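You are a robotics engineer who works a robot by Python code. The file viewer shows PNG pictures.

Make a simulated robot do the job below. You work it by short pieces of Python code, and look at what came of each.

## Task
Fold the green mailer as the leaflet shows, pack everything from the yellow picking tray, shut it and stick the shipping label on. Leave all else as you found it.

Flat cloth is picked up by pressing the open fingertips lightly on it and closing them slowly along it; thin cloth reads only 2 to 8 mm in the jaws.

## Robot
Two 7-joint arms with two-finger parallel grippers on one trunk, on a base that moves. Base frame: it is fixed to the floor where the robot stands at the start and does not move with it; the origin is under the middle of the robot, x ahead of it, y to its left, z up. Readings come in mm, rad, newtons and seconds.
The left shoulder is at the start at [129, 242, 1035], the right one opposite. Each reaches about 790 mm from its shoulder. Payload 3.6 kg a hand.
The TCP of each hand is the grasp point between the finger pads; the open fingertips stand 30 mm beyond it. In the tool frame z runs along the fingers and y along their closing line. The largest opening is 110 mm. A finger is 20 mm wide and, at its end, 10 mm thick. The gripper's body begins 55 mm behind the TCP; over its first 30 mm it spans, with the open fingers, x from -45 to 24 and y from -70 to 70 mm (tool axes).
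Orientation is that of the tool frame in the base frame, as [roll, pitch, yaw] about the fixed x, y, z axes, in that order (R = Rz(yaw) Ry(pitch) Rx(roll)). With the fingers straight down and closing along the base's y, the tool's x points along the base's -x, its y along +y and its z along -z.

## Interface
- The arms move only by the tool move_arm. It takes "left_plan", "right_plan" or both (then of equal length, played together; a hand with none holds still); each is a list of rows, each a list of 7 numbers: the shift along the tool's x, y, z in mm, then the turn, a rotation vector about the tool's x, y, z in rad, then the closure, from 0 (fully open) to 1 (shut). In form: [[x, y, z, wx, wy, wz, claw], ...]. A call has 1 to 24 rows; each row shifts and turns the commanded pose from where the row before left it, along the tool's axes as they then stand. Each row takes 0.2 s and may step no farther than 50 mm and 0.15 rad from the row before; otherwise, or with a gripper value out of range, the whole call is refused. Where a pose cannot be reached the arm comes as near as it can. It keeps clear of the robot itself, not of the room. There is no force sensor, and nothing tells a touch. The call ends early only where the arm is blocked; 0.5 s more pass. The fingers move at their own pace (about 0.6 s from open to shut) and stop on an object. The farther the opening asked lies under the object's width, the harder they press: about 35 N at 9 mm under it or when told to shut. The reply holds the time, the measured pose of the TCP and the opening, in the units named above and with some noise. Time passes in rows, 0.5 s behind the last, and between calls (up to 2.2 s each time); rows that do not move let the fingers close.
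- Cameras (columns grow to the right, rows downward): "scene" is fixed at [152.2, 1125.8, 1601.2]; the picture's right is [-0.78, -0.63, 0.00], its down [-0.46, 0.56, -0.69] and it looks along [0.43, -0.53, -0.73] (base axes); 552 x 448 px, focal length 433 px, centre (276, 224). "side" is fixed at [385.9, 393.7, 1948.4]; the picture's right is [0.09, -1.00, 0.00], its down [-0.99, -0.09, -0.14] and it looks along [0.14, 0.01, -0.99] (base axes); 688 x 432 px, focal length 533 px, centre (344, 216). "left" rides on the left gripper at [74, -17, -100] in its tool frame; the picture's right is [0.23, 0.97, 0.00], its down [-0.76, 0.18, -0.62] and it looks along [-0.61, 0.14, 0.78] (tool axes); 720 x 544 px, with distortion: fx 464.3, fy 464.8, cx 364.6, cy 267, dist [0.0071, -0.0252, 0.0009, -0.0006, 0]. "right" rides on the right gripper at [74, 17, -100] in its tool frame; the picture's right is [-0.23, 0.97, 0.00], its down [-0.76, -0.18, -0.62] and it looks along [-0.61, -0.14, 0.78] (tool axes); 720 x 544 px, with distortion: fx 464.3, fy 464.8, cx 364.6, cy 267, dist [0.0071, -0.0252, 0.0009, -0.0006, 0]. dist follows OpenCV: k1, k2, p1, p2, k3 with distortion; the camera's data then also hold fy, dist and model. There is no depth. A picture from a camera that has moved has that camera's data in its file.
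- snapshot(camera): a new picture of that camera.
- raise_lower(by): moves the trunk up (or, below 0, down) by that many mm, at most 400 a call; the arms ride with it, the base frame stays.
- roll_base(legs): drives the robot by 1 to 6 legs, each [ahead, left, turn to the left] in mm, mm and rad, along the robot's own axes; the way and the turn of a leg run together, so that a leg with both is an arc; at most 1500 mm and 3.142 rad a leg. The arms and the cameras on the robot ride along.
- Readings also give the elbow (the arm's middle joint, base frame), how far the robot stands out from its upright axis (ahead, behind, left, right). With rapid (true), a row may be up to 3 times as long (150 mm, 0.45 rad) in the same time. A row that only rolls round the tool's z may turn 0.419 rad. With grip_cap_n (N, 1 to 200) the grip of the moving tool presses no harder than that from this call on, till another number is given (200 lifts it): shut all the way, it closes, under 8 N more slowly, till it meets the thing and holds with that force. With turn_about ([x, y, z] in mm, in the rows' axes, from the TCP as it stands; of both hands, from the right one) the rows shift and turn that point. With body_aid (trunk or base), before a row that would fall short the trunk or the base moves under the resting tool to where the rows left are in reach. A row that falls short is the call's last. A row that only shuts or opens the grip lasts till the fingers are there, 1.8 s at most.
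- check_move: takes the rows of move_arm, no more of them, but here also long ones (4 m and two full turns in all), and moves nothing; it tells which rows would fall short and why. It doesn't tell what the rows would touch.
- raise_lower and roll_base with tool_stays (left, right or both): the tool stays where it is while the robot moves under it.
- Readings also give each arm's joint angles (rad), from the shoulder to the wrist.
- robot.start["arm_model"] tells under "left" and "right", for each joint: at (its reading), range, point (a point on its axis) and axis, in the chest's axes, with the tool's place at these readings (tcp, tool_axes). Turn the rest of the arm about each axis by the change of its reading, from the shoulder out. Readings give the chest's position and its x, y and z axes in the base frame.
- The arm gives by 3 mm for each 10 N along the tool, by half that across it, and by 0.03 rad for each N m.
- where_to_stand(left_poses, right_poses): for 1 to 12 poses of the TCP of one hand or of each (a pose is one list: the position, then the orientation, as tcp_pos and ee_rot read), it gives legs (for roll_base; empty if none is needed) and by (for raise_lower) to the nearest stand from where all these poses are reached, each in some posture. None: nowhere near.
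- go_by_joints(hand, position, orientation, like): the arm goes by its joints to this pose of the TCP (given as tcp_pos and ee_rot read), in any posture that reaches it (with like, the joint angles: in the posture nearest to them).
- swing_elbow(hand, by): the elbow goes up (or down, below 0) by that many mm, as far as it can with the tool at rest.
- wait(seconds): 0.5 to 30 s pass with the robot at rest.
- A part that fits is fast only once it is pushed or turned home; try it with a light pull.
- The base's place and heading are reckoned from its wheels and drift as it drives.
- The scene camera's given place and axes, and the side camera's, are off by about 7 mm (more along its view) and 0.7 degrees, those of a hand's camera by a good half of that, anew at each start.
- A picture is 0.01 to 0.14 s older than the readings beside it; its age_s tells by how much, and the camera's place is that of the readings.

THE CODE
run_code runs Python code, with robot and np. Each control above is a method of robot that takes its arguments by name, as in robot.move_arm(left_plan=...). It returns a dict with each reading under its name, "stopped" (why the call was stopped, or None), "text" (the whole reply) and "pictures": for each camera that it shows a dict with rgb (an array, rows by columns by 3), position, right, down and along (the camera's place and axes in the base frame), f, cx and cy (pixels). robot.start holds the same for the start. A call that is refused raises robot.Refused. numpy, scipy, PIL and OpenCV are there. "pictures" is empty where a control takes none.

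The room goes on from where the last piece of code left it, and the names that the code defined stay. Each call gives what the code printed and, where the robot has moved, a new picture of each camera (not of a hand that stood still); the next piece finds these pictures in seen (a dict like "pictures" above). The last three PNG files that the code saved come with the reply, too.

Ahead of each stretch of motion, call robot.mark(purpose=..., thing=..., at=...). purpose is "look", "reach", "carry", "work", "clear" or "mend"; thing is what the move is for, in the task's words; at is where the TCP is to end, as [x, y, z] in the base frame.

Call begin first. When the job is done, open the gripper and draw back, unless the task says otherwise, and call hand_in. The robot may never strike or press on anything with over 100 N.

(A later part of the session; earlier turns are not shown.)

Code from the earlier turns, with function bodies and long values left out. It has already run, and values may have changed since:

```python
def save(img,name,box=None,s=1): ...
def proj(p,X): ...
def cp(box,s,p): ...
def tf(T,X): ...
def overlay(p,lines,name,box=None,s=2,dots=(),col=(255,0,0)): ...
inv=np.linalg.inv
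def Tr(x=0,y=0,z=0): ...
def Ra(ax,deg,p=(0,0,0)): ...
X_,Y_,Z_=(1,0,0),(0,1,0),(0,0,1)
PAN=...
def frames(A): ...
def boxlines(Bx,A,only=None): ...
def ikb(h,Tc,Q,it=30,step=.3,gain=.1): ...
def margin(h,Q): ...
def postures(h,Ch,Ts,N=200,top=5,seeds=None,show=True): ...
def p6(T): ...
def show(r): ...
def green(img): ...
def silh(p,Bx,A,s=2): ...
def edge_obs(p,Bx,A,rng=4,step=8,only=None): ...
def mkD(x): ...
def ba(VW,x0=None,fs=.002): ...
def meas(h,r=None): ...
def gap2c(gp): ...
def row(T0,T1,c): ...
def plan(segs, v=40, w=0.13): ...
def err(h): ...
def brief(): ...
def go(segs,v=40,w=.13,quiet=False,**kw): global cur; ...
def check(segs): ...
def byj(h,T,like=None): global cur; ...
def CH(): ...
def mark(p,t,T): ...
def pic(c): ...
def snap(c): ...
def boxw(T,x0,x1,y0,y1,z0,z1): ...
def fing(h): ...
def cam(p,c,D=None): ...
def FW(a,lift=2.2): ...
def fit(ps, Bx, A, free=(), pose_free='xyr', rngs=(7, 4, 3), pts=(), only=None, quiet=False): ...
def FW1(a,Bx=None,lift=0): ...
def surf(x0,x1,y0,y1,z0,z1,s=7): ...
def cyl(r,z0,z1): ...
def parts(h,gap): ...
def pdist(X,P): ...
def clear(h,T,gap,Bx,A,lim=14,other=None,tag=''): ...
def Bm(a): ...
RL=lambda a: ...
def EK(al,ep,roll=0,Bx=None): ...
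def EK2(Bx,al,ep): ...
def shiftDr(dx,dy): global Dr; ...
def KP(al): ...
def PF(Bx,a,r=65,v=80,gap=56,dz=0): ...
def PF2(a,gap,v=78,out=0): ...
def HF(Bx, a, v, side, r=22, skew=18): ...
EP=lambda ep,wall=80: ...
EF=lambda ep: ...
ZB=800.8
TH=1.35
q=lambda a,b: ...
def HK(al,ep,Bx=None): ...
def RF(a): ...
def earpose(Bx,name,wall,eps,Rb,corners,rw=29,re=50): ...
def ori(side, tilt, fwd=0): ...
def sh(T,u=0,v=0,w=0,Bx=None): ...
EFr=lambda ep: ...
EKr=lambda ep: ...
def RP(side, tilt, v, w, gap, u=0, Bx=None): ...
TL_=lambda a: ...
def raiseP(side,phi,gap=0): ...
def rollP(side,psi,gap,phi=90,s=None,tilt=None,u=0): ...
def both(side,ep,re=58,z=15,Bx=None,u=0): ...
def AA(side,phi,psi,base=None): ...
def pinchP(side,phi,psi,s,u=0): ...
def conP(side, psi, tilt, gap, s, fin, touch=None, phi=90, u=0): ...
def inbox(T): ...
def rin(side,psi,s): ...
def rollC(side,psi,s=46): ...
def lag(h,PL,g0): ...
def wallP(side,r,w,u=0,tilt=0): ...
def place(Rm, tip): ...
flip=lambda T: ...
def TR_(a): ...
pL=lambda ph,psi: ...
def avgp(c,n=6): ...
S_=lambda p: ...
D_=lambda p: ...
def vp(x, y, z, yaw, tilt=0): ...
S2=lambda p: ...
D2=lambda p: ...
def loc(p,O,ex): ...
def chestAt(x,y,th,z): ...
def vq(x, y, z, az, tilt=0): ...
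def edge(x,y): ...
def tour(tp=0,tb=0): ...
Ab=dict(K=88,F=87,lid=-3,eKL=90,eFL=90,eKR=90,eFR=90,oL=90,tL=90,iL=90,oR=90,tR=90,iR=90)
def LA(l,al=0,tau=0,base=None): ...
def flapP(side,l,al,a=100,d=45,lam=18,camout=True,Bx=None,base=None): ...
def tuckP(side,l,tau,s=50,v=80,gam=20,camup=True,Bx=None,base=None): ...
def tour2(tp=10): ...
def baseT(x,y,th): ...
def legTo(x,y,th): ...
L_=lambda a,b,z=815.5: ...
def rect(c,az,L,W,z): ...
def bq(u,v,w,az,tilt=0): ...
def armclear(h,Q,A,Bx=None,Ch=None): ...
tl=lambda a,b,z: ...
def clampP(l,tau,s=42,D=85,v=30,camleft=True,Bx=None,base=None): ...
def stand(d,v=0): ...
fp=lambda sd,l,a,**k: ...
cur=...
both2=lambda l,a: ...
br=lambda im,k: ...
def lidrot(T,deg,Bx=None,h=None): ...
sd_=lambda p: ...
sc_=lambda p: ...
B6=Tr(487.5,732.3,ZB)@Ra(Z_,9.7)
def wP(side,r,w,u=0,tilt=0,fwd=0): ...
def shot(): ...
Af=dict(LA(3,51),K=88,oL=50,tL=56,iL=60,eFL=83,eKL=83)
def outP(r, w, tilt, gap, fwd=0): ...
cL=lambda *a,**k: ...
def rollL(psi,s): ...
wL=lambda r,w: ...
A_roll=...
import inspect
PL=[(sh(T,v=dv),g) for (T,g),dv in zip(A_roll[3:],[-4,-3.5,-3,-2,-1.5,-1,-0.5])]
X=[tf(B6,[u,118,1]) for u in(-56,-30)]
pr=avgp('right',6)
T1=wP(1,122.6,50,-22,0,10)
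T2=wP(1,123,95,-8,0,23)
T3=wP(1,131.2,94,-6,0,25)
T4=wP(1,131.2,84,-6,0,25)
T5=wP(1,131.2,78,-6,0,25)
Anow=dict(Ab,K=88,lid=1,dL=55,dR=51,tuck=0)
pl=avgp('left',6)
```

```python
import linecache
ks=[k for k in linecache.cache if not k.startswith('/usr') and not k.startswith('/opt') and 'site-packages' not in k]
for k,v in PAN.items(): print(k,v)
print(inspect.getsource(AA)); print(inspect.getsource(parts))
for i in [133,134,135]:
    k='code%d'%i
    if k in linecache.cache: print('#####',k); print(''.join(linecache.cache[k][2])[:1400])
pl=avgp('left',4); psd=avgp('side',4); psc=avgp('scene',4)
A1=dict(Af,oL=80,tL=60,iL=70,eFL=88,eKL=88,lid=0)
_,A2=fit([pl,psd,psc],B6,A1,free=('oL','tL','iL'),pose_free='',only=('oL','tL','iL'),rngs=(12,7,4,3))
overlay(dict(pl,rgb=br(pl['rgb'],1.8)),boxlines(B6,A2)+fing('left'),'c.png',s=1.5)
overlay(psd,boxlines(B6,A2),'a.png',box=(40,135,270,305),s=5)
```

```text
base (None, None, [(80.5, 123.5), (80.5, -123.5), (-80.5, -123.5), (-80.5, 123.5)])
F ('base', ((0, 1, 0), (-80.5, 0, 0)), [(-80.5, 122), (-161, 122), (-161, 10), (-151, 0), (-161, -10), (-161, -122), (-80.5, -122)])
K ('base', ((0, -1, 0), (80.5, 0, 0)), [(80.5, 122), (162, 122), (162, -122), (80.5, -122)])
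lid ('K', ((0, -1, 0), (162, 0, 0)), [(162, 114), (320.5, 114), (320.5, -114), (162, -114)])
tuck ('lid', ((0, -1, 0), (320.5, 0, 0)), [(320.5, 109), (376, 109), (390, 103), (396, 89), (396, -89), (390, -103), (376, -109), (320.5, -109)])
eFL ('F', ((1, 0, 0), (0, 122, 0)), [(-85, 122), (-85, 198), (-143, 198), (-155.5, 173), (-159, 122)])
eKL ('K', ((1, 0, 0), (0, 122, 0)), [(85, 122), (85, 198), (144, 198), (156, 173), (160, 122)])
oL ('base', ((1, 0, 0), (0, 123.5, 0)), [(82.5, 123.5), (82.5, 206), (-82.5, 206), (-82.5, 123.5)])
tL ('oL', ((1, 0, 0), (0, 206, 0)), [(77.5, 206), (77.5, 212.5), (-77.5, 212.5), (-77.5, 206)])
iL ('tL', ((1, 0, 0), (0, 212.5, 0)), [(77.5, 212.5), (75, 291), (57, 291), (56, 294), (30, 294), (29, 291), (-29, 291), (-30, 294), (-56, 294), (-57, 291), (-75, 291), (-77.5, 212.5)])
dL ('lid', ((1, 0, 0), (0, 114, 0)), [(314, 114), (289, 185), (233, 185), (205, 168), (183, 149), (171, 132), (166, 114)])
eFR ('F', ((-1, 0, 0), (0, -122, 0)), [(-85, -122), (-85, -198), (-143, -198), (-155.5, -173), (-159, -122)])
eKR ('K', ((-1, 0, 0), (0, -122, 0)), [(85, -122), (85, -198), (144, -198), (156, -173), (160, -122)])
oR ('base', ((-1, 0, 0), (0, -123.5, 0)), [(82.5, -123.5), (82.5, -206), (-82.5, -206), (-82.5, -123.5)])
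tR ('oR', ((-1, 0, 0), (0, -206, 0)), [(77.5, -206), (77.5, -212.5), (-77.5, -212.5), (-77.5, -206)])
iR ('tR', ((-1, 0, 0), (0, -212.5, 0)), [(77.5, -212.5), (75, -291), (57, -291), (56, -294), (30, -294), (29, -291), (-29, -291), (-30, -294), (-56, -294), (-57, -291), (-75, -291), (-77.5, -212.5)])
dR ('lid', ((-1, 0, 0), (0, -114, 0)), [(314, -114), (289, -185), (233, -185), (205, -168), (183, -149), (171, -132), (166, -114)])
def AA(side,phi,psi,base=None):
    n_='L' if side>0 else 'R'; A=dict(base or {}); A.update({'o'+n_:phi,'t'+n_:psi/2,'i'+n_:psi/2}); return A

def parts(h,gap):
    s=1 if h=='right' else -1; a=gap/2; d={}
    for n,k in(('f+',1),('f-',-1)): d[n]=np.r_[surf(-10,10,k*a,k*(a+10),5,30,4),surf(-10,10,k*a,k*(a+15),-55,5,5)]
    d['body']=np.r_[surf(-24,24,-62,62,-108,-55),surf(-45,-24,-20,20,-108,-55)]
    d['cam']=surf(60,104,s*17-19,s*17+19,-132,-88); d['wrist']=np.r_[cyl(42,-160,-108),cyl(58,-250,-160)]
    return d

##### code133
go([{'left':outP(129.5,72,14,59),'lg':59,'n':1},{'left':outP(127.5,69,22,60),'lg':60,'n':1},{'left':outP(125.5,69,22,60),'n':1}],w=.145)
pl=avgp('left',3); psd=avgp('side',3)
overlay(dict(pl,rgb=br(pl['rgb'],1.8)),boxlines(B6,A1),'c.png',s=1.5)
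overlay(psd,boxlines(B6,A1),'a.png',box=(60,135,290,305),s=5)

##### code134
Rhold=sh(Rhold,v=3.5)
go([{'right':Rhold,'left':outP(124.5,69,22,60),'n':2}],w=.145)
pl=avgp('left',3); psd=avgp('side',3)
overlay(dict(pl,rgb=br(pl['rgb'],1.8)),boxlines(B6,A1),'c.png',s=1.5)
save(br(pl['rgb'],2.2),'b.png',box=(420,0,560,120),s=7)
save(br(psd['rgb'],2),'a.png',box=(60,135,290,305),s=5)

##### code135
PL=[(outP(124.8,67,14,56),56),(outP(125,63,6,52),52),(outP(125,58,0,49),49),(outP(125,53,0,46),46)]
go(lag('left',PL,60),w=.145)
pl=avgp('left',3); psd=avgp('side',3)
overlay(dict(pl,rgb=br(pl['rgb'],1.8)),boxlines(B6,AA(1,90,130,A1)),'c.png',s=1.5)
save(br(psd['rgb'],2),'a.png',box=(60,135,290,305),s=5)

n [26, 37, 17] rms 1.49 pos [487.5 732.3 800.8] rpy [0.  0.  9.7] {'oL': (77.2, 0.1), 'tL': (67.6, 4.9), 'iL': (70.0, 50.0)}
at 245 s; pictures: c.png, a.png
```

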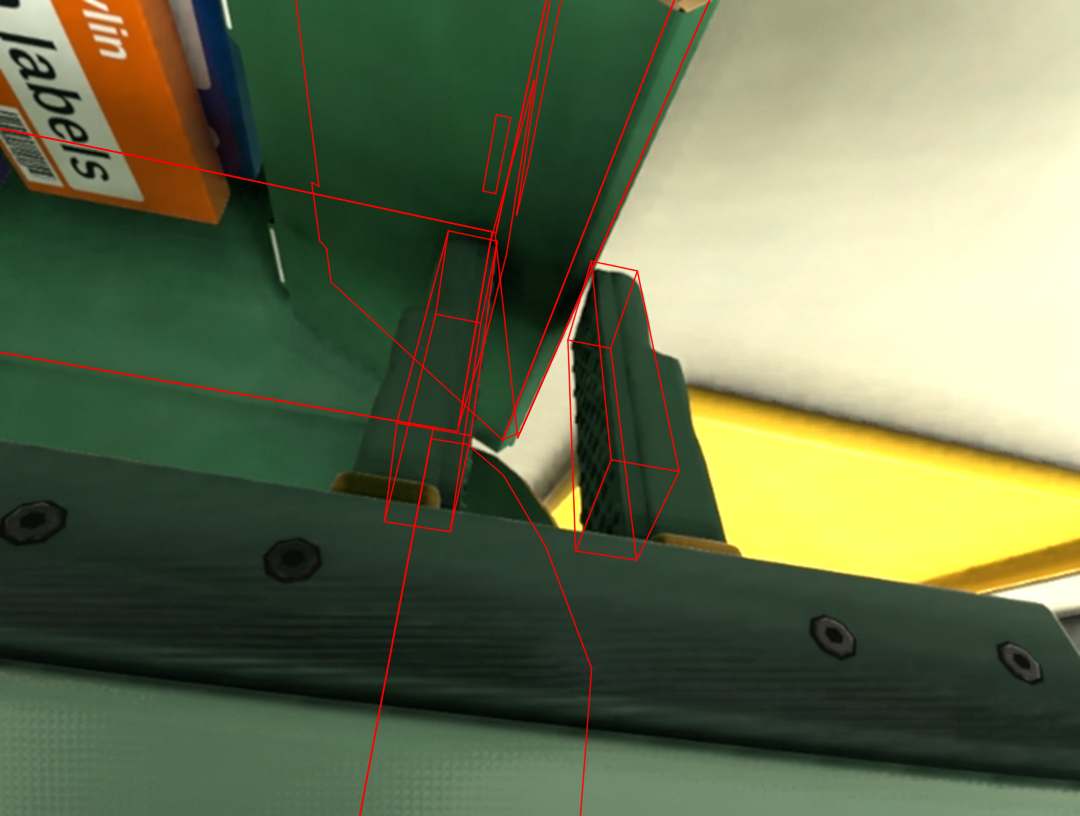

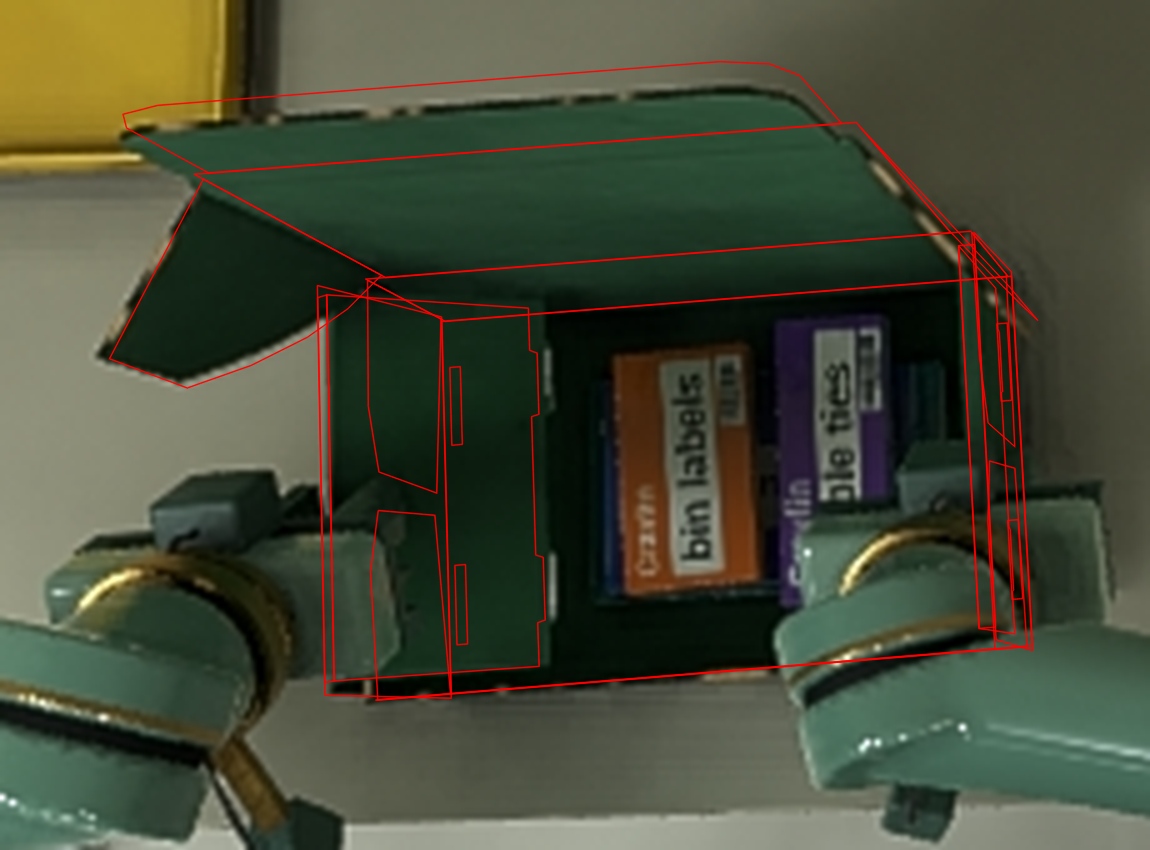

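```python
sd_=lambda p: cp((40,135),5,p)
pts=[(pl,'iL',(30,294),(272/1.5-.5,226/1.5-.5)),(pl,'iL',(56,294),(284/1.5-.5,282/1.5-.5)),(psd,'iL',(-30,294),sd_((554,555))),(psd,'iL',(-56,294),sd_((555,618))),(psd,'iL',(56,294),sd_((550,350)))]
_,A2=fit([pl,psd,psc],B6,dict(A2,tL=62,iL=62),free=('oL','tL','iL'),pose_free='',only=('oL','tL','iL'),rngs=(0,5,4,3),pts=pts)
F=frames(A2); print('outer top',tf(F['tL'],[0,206,-TH]),'crease',tf(F['iL'],[0,212.5,-TH]),'edge',tf(F['iL'],[0,294,-TH]))
def fgP(fin,r,w,tilt,gap,u,fwd=25):   # fin=+1: inner pad's tip edge, -1: outer pad's tip edge, at (u,r,w)
    Rb=ori(1,tilt,fwd); yin=-np.sign(Rb[1,1]); T=np.eye(4); T[:3,:3]=Rb; T[:3,3]=np.array([u,r,w])-Rb@np.array([0,fin*yin*gap/2,30]); return B6@T
def tips(T,g):
    X=inv(B6)@T; return [np.round(tf(X,[0,s*g/2,30]),1).tolist() for s in(-1,1)]
print(tips(meas('left'),19.8))
R1=[(fgP(1,121,82,0,34,-6),34),(fgP(1,120,82,8,46,-6),46),(fgP(1,118,82,20,48,-6),48)]
R2=[(fgP(-1,r,w,t,g,u),g) for r,w,t,g,u in ((146,71,22,48,-4),(136,72,22,52,-3),(128,73,22,58,-2),(124.5,73,22,60,-1))]
R3=[(fgP(-1,r,w,t,g,u),g) for r,w,t,g,u in ((124.8,71,14,56,0),(125,67,6,52,2),(125,62,0,49,5),(125,56,0,46,8),(125,45,0,45,13),(125,34,0,42,18),(125.3,27,0,37,21),(126,25,0,29,22),(126.5,25,0,22,22),(126.5,25,0,15,22),(126.5,25,0,9,22))]
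Rh=(meas('right'),9)
for T,g in R1+R2: clear('left',T,g,B6,A2,8,Rh,str(tips(T,g)))
for T,g in R3[-5:]+[(fgP(-1,126.5,15,0,9,22),9)]: clear('left',T,g,B6,dict(AA(1,90,180,Af),dL=55,lid=2,eFL=90,eKL=90),18,Rh,str(tips(T,g)))
r=check([{'left':T} for T,g in R1+R2+R3])
```

```text
n [32, 37, 18] rms 2.01 pos [487.5 732.3 800.8] rpy [0.  0.  9.7] {'oL': (77.0, 0.1), 'tL': (45.2, 1.6), 'iL': (80.2, 1.6)}
outer top [  0.  143.2  81.1] crease [  0.  138.1  87.1] edge [ 0.  62.7 56.2]
[[-6.0, 121.2, 84.8], [-6.0, 141.0, 84.8]]
[[-6.0, 121.0, 82.0], [-6.0, 155.0, 82.0]] f-/eFL 8, f-/iL 0, hands 134
[[-6.0, 120.0, 82.0], [-6.0, 165.6, 75.6]] f-/iL 0, hands 149
[[-6.0, 118.0, 82.0], [-6.0, 163.1, 65.6]] f-/iL 1, hands 163
[[-4.0, 101.5, 89.0], [-4.0, 146.0, 71.0]] f+/oL 5, f+/tL 7, hands 150
[[-3.0, 87.8, 91.5], [-3.0, 136.0, 72.0]] f+/oL 0, f+/tL 0, f+/iL 3, hands 138
[[-2.0, 74.2, 94.7], [-2.0, 128.0, 73.0]] f+/eFL 2, f+/oL 0, f+/tL 0, f+/iL 0, hands 124
[[-1.0, 68.9, 95.5], [-1.0, 124.5, 73.0]] f+/eFL 1, f+/oL 4, f+/tL 0, f+/iL 0, hands 118
[[21.0, 88.3, 27.0], [21.0, 125.3, 27.0]] f+/eFL 3, f+/eKL 3, f+/oL 2, f+/tL 2, f+/iL 8, body/eFL 16, body/oL 12, body/tL 11, body/iL 12, hands 103
[[22.0, 97.0, 25.0], [22.0, 126.0, 25.0]] f+/eFL 4, f+/eKL 4, f+/oL 2, f+/tL 3, f+/iL 9, body/eFL 14, body/oL 10, body/tL 9, body/iL 9, hands 108
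[[22.0, 104.5, 25.0], [22.0, 126.5, 25.0]] f+/eFL 5, f+/eKL 4, f+/oL 3, f+/tL 3, f+/iL 10, f-/eFL 18, f-/eKL 18, f-/tL 13, f-/iL 12, body/eFL 14, body/oL 9, body/tL 9, body/iL 10, body/dL 16, hands 112
[[22.0, 111.5, 25.0], [22.0, 126.5, 25.0]] f+/eFL 5, f+/eKL 4, f+/oL 3, f+/tL 3, f+/iL 10, f-/eFL 11, f-/eKL 10, f-/oL 12, f-/tL 6, f-/iL 5, body/eFL 14, body/oL 10, body/tL 9, body/iL 10, body/dL 14, hands 115
[[22.0, 117.5, 25.0], [22.0, 126.5, 25.0]] f+/eFL 5, f+/eKL 4, f+/oL 3, f+/tL 3, f+/iL 10, f-/eFL 5, f-/eKL 4, f-/oL 6, f-/tL 0, f-/iL 0, body/eFL 14, body/oL 10, body/tL 9, body/iL 10, body/dL 13, hands 118
[[22.0, 117.5, 15.0], [22.0, 126.5, 15.0]] f+/table 12, f+/base 11, f+/eFL 4, f+/eKL 4, f+/oL 3, f+/tL 3, f+/iL 10, f-/table 12, f-/base 11, f-/eFL 4, f-/eKL 4, f-/oL 6, f-/tL 0, f-/iL 0, body/eFL 4, body/oL 2, body/tL 1, body/iL 2, body/dL 17, cam/F 13, cam/eFL 15, cam/oL 13, cam/tL 15, cam/iL 15, hands 118
every row is in reach
at 245 s; pictures: scene, side
```

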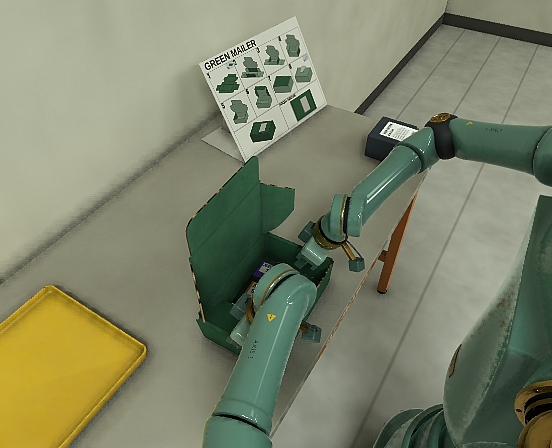

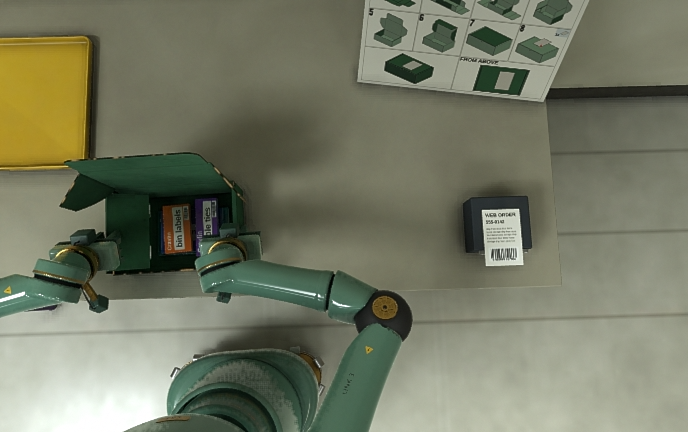

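```python
mark('mend','left side wall of the green mailer',R3[3][0])
ok=go(lag('left',R1+R2+R3[:4],20),w=.145)
print(tips(meas('left'),cur['left_finger_gap']))
pl=avgp('left',3); psd=avgp('side',3)
overlay(dict(pl,rgb=br(pl['rgb'],1.8)),boxlines(B6,AA(1,90,130,A2)),'c.png',s=1.5)
save(br(psd['rgb'],2),'a.png',box=(60,135,290,305),s=5)
```

```text
rows 13
t 247.6 stopped: None chest z 1199.5
  left [465.6 831.9 883.7] err [-0.1 -0.1 -0.3] [0.4 0.3 0. ] gap 47.1 q [1.3, 0.51, -1.54, 1.83, 1.28, -1.7, 1.9] elb [ 244. 1078. 1087.]
  right [488.8 608.8 855.7] err [-0.4 -2.9  0.7] [-0.5 -0.2 -0.8] gap 9.1 q [1.24, 0.6, -1.56, 1.87, 1.18, -1.62, 1.87] elb [ 347.  325. 1077.]
[[7.8, 78.6, 55.5], [7.8, 125.7, 55.8]]
at 248 s; pictures: scene, right, left, side, c.png, a.png
```

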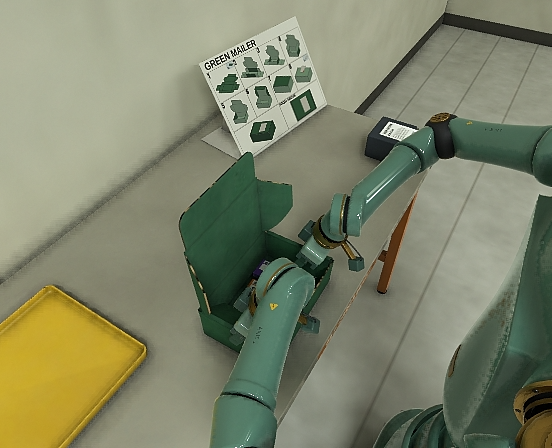

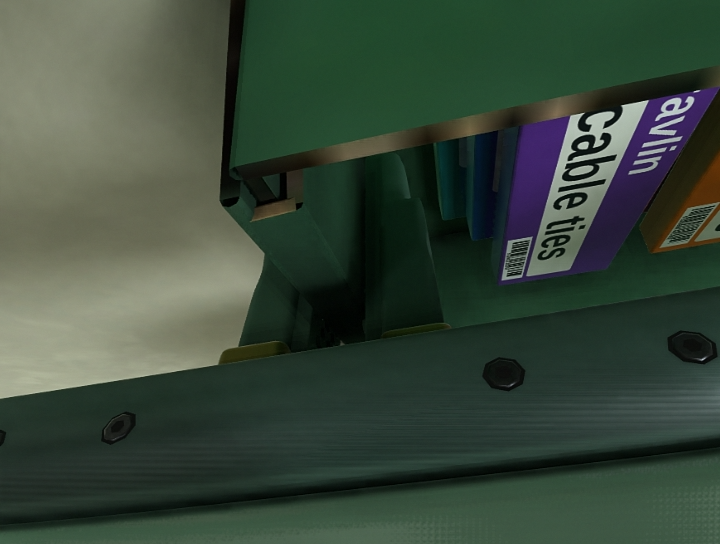

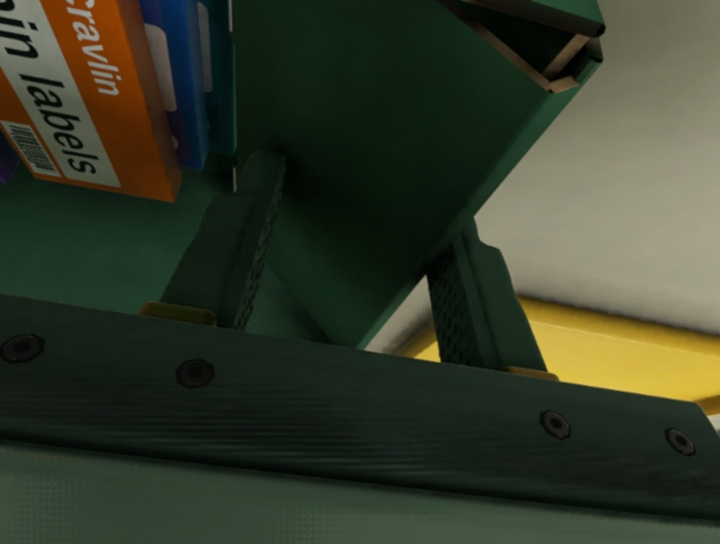

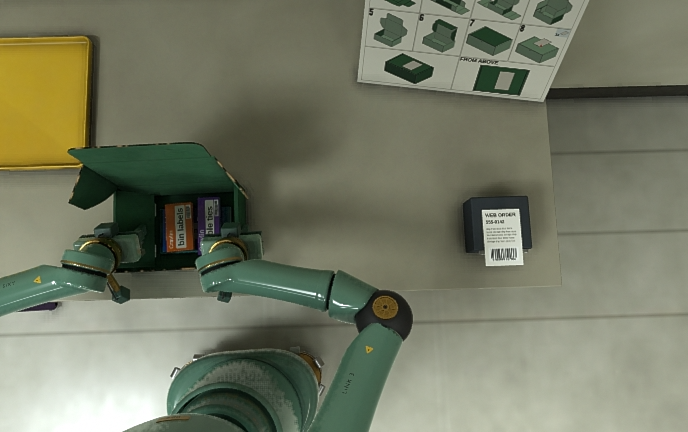

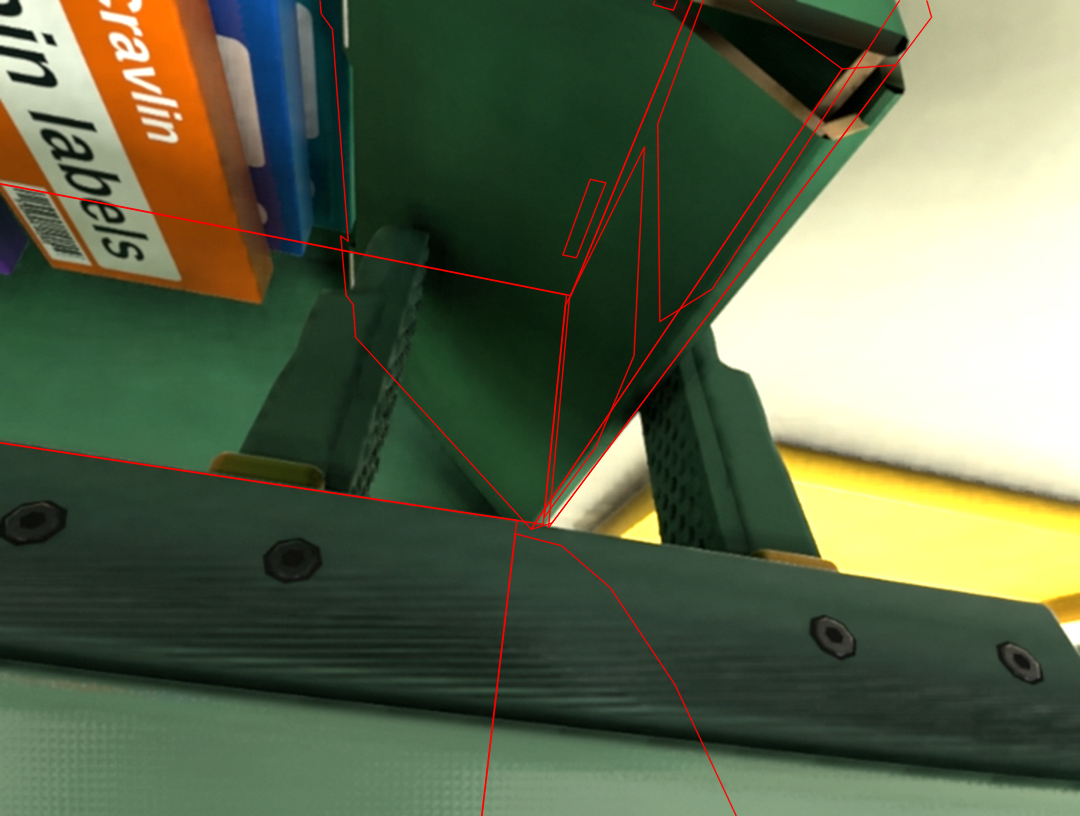

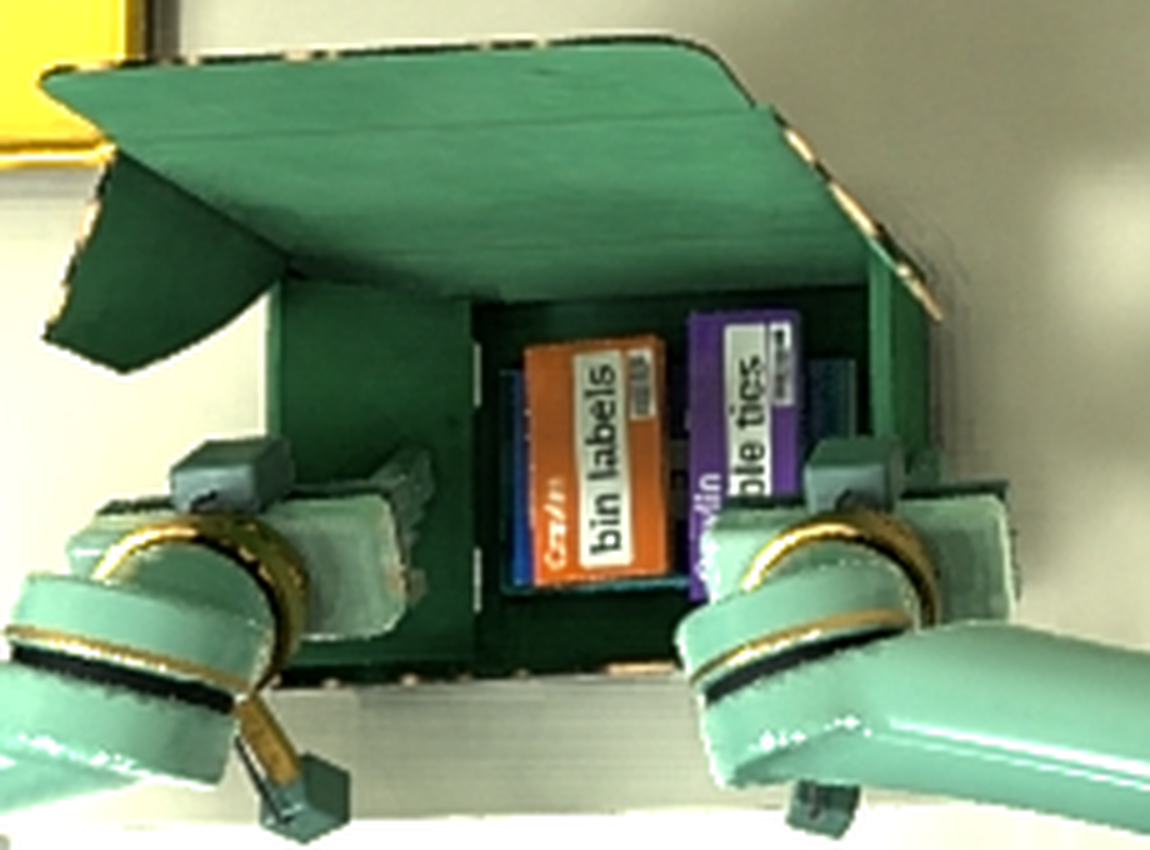

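```python
pl=avgp('left',5); psd=avgp('side',5); psc=avgp('scene',5); pr=avgp('right',5)
A3=dict(AA(1,90,130,A2),tL=50,iL=80,lid=-2,eFL=90,eKL=90)
pts=[(pl,'tL',(-77.5,212.5),(838/1.5-.5,135/1.5-.5))]
Bn,An=fit([pl,pr,psd,psc],B6,A3,free=('oL','tL','iL','F','K','lid','dL','dR'),rngs=(14,9,5,3),only=['base','F','K','lid','tuck','oL','tL','iL','oR','tR','dL','dR'],pts=pts)
overlay(dict(pl,rgb=br(pl['rgb'],1.8)),boxlines(Bn,An),'c.png',s=1.5)
overlay(dict(pr,rgb=br(pr['rgb'],1.8)),boxlines(Bn,An),'b.png',s=1.5)
overlay(dict(psd,rgb=br(psd['rgb'],1.5)),boxlines(Bn,An),'a.png',box=(60,135,290,305),s=5)
print(tf(inv(B6)@Bn,[0,122,0]),tf(inv(B6)@Bn,[0,-122,0]))
```

```text
n [28, 4, 195, 182] rms 1.07 pos [489.9 732.6 800.8] rpy [0. 0. 8.] {'oL': (89.7, 0.1), 'tL': (54.5, 0.9), 'iL': (80.0, 50.0), 'F': (92.2, 1.6), 'K': (86.4, 0.4), 'lid': (0.9, 0.5), 'dL': (66.3, 1.3), 'dR': (54.0, 0.7)}
[  6.  121.8   0. ] [  -1.2 -122.1    0. ]
at 248 s; pictures: c.png, b.png, a.png
```

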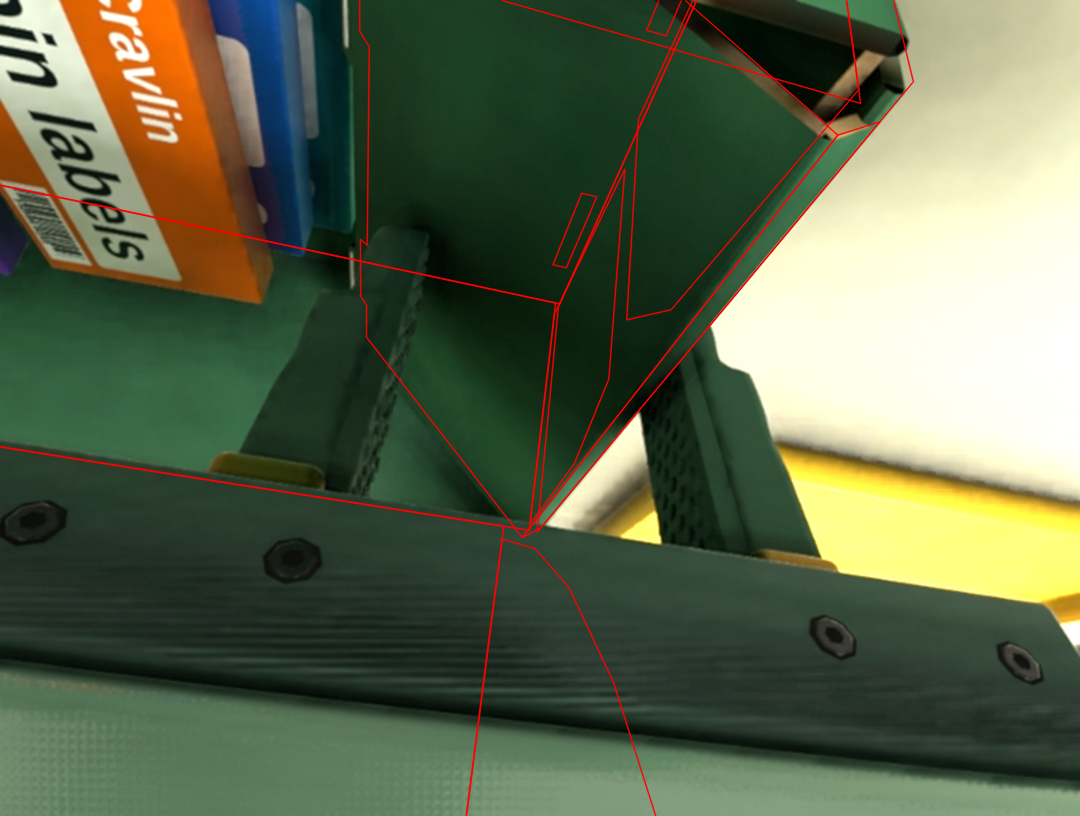

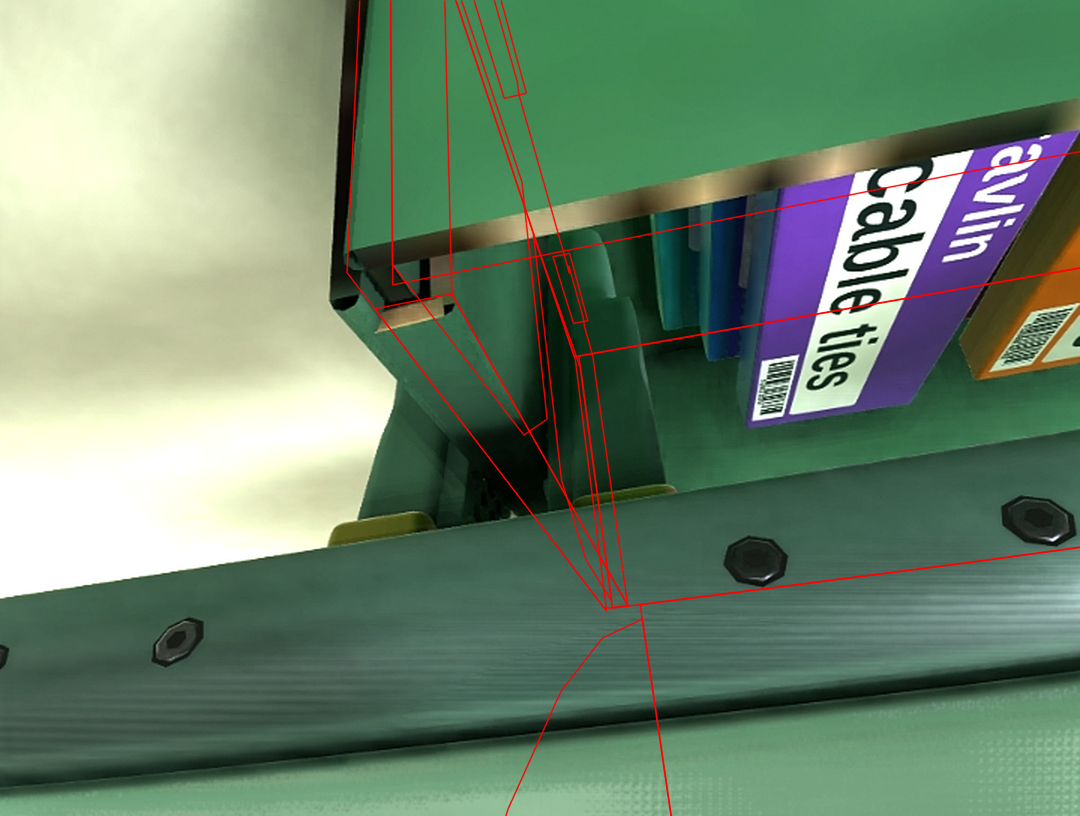

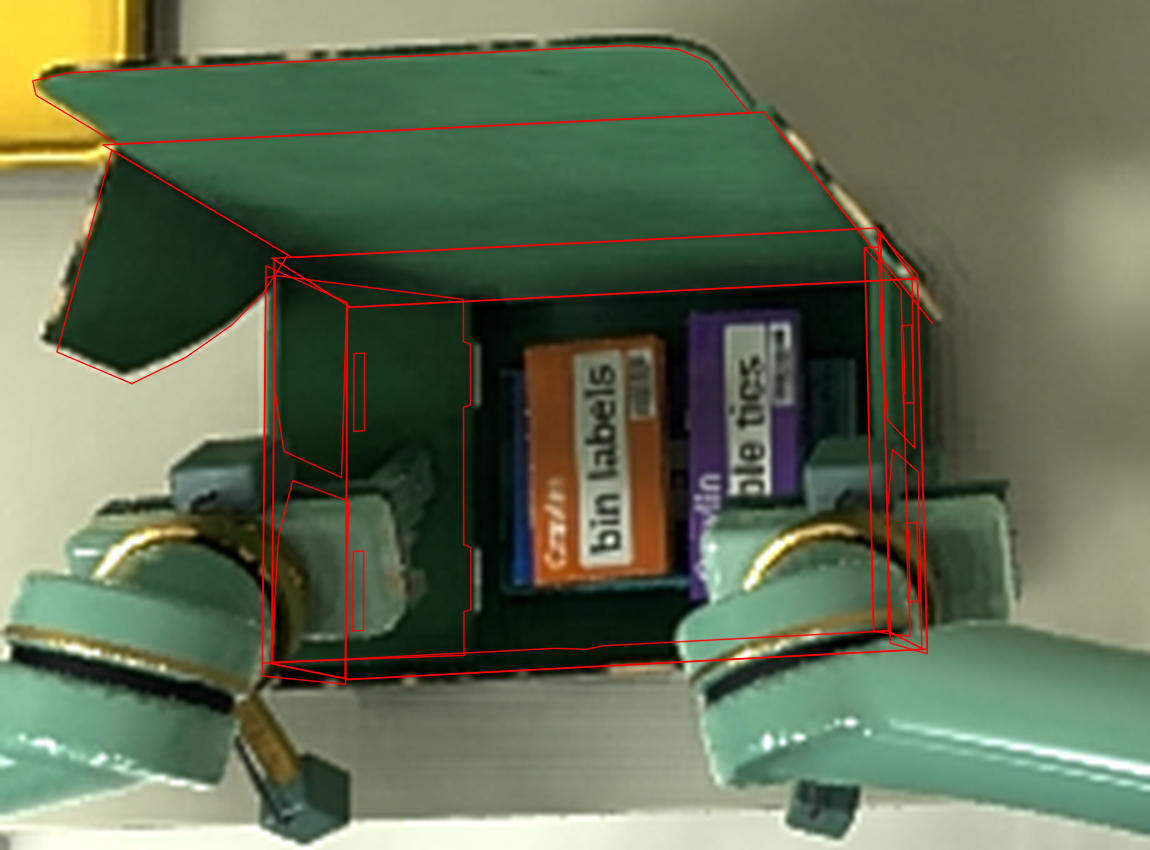

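```python
B6=Tr(490.3,732.3,ZB)@Ra(Z_,8.0)
print(tips(meas('left'),47))
R4=[(fgP(-1,r,w,0,g,3),g) for r,w,g in ((125,45,45),(125,34,42),(125.3,27,37),(126,24,29),(126.3,23,22),(126.5,22,15),(126.5,20,10))]
mark('mend','left side wall of the green mailer',wP(1,122,15,3,0,25))
ok=go(lag('left',R4,46)+[{'lg':6.5,'n':1}],w=.145)
print(inbox(meas('left')))
crops=[]
def shotL():
    a=np.mean([snap('left')['rgb'].astype(float) for _ in range(4)],0)[0:350,270:560]; crops.append(br(a,3))
shotL()
for w in (14,):
    go([{'left':wP(1,121.7,w,3,0,25),'n':1}],quiet=True); print(w,inbox(meas('left')),*err('left'),cur['left_finger_gap']); shotL()
save(np.hstack(crops),'c.png',s=2.4)
```

```text
[[2.7, 79.2, 55.5], [1.3, 126.2, 55.8]]
rows 9
t 249.7 stopped: None chest z 1199.6
  left [463.7 852.7 848. ] err [-0.1  1.5  0. ] [ 0.3 -0.2  0.5] gap 9.2 q [1.23, 0.55, -1.55, 1.8, 1.16, -1.58, 1.79] elb [ 232. 1088. 1071.]
  right [488.5 608.9 855.7] err [-0.7 -2.8  0.7] [-0.5 -0.3 -0.7] gap 9.0 q [1.24, 0.6, -1.56, 1.88, 1.18, -1.62, 1.87] elb [ 347.  325. 1077.]
[  3.3 123.2  20.1]
14 [  2.9 122.3  17.9] [-0.2  0.3  3.8] [ 0.4 -0.2  0.6] 9.4
at 250 s; pictures: scene, left, side, c.png
```

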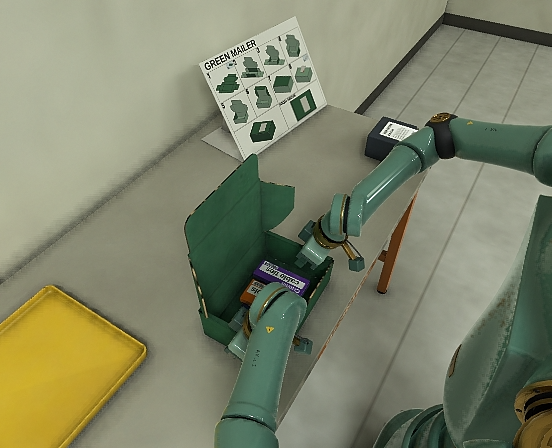

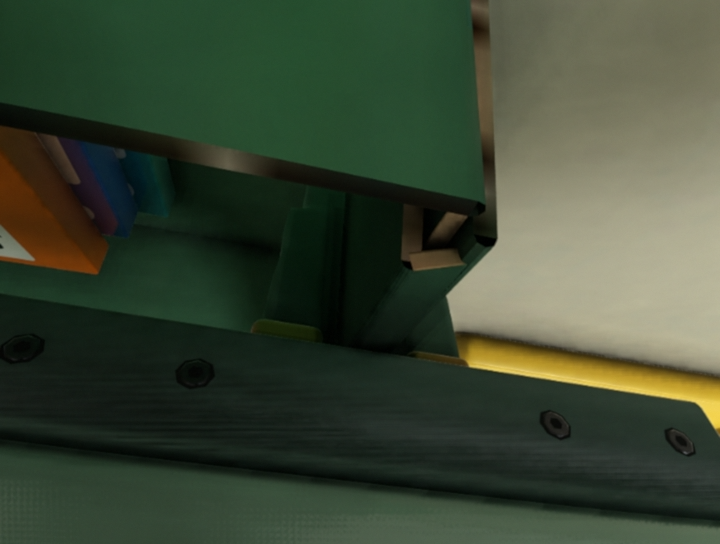

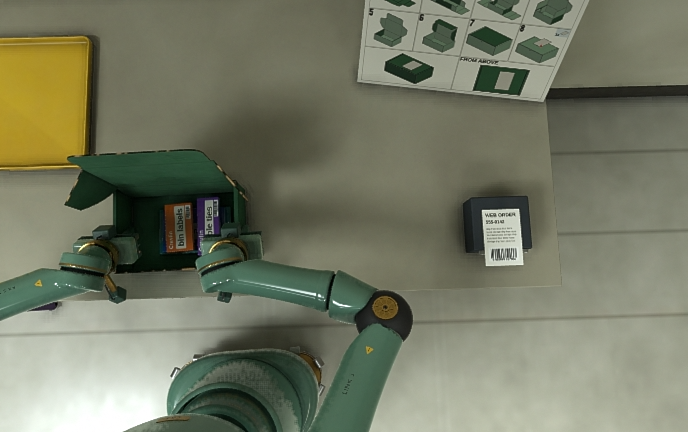

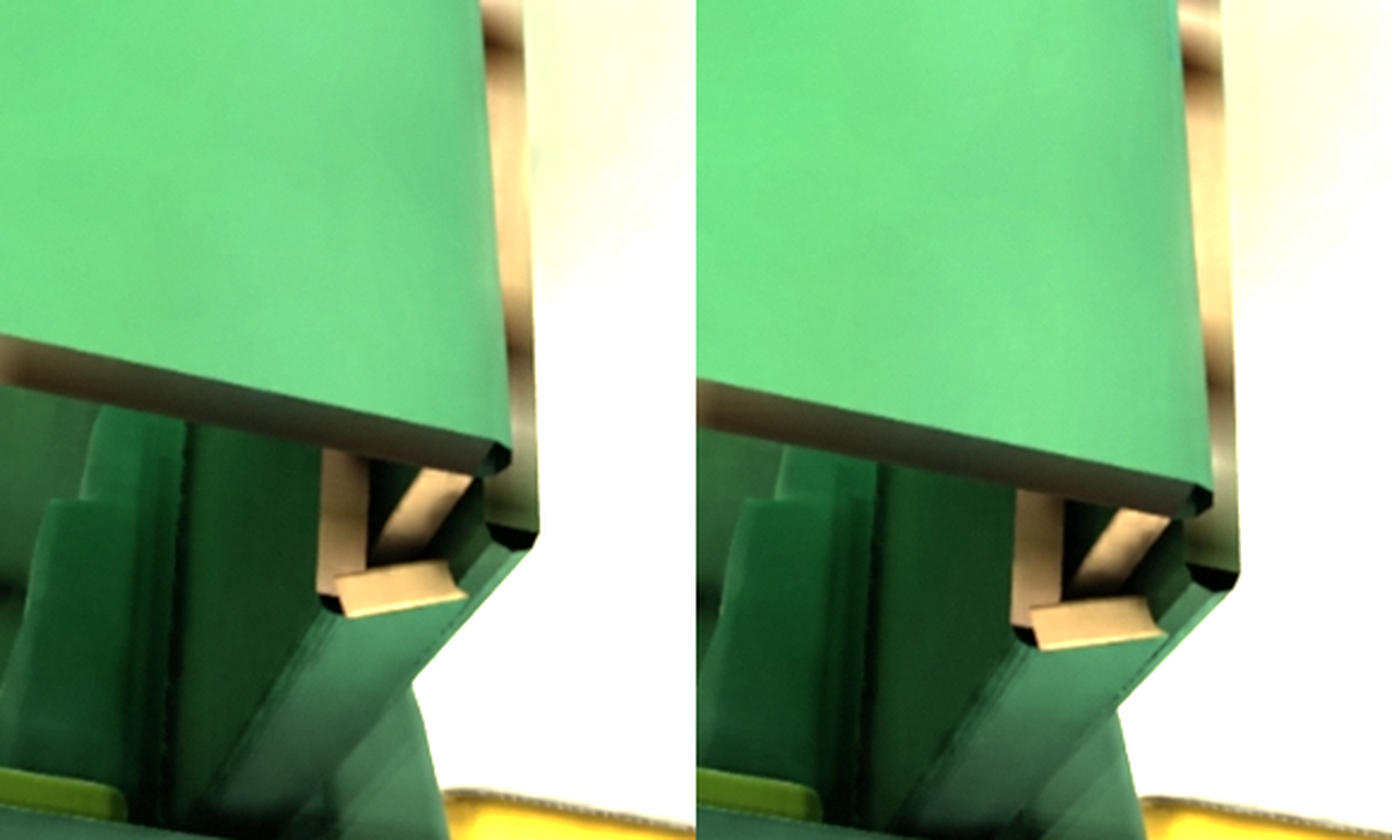

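```python
crops=crops[-1:]
for w in (8,3):
    go([{'left':wP(1,121.7,w,3,0,25),'n':1}],quiet=True); print(w,inbox(meas('left')),*err('left'),cur['left_finger_gap']); shotL()
save(np.hstack(crops),'c.png',s=1.8)
```

```text
8 [  2.7 122.3  17.7] [-0.3  0.3  9.7] [ 0.4 -0.   0.6] 9.7
3 [  2.9 122.8  14.7] [-0.2  0.9 11.7] [0.3 0.1 0.5] 9.6
at 251 s; pictures: scene, left, side, c.png
```

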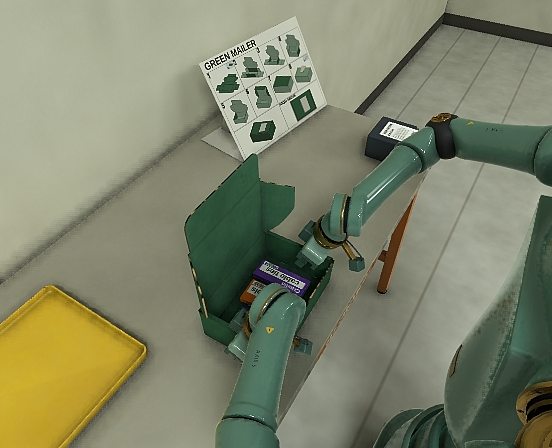

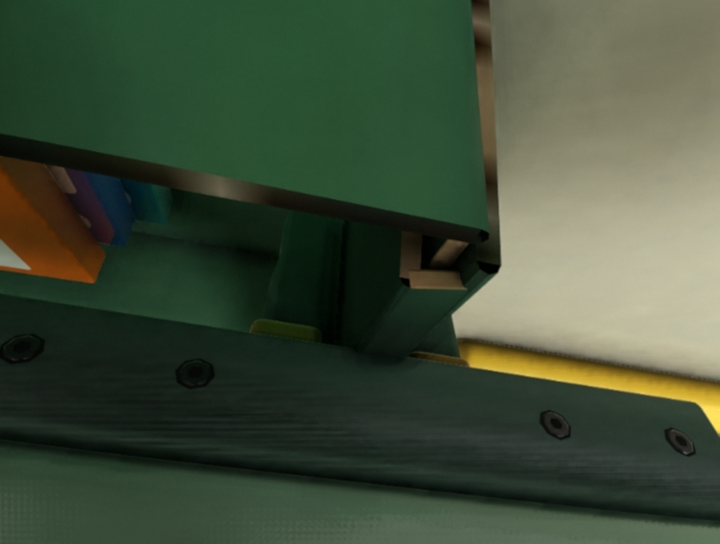

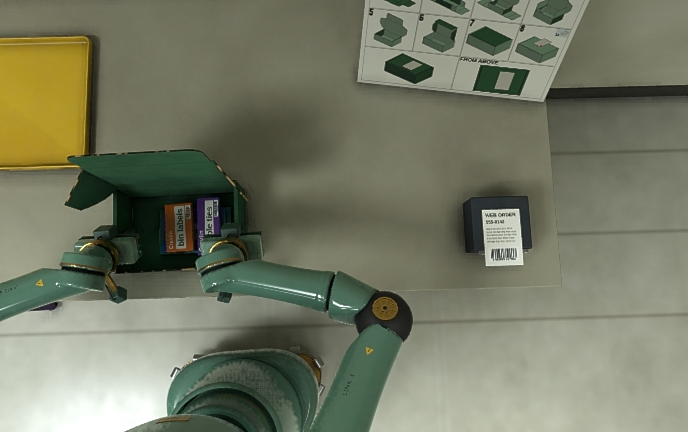

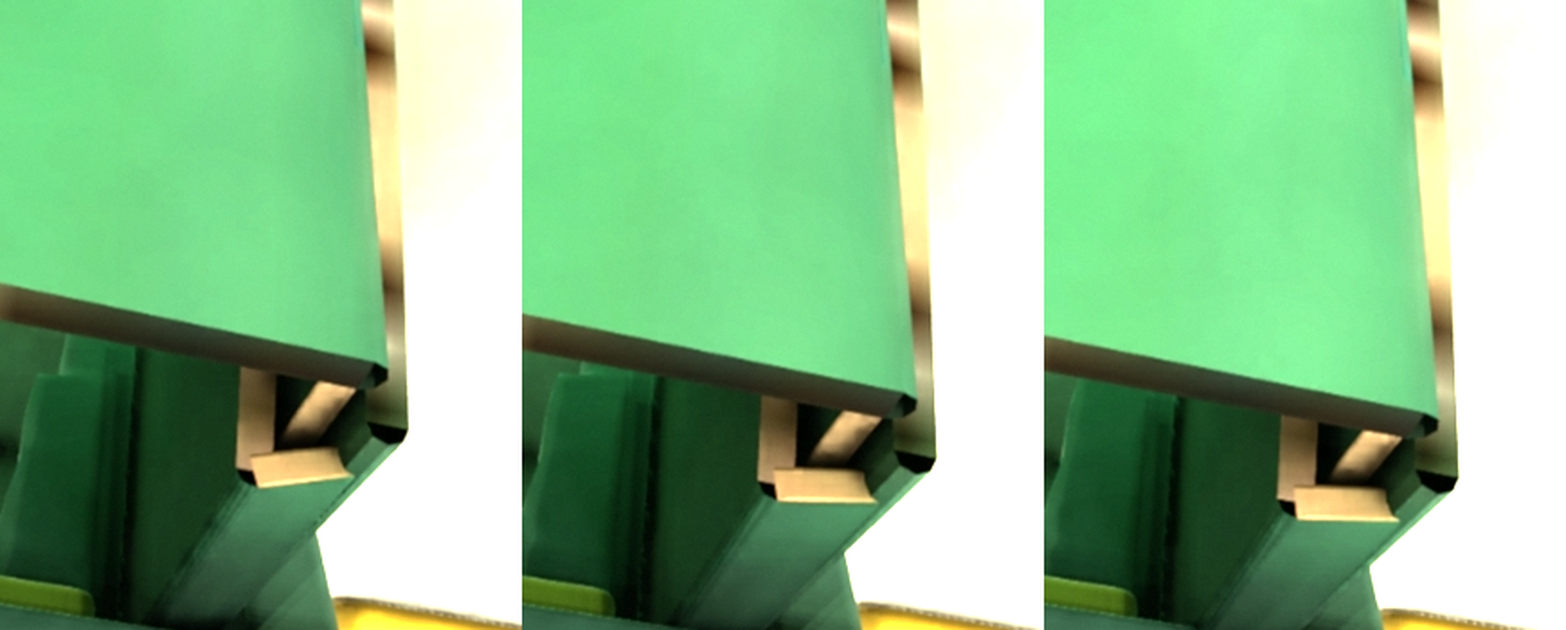

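```python
crops=crops[-1:]
for w in (-1.5,):
    go([{'left':wP(1,122,w,3,0,25),'n':1},{'n':1}],quiet=True); print(w,inbox(meas('left')),*err('left'),cur['left_finger_gap']); shotL()
save(np.hstack(crops),'c.png',s=2.4)
```

```text
-1.5 [  2.7 122.2  14.6] [-0.1 -0.1 16.2] [0.3 0.5 0.5] 9.6
at 252 s; pictures: scene, side, c.png
```

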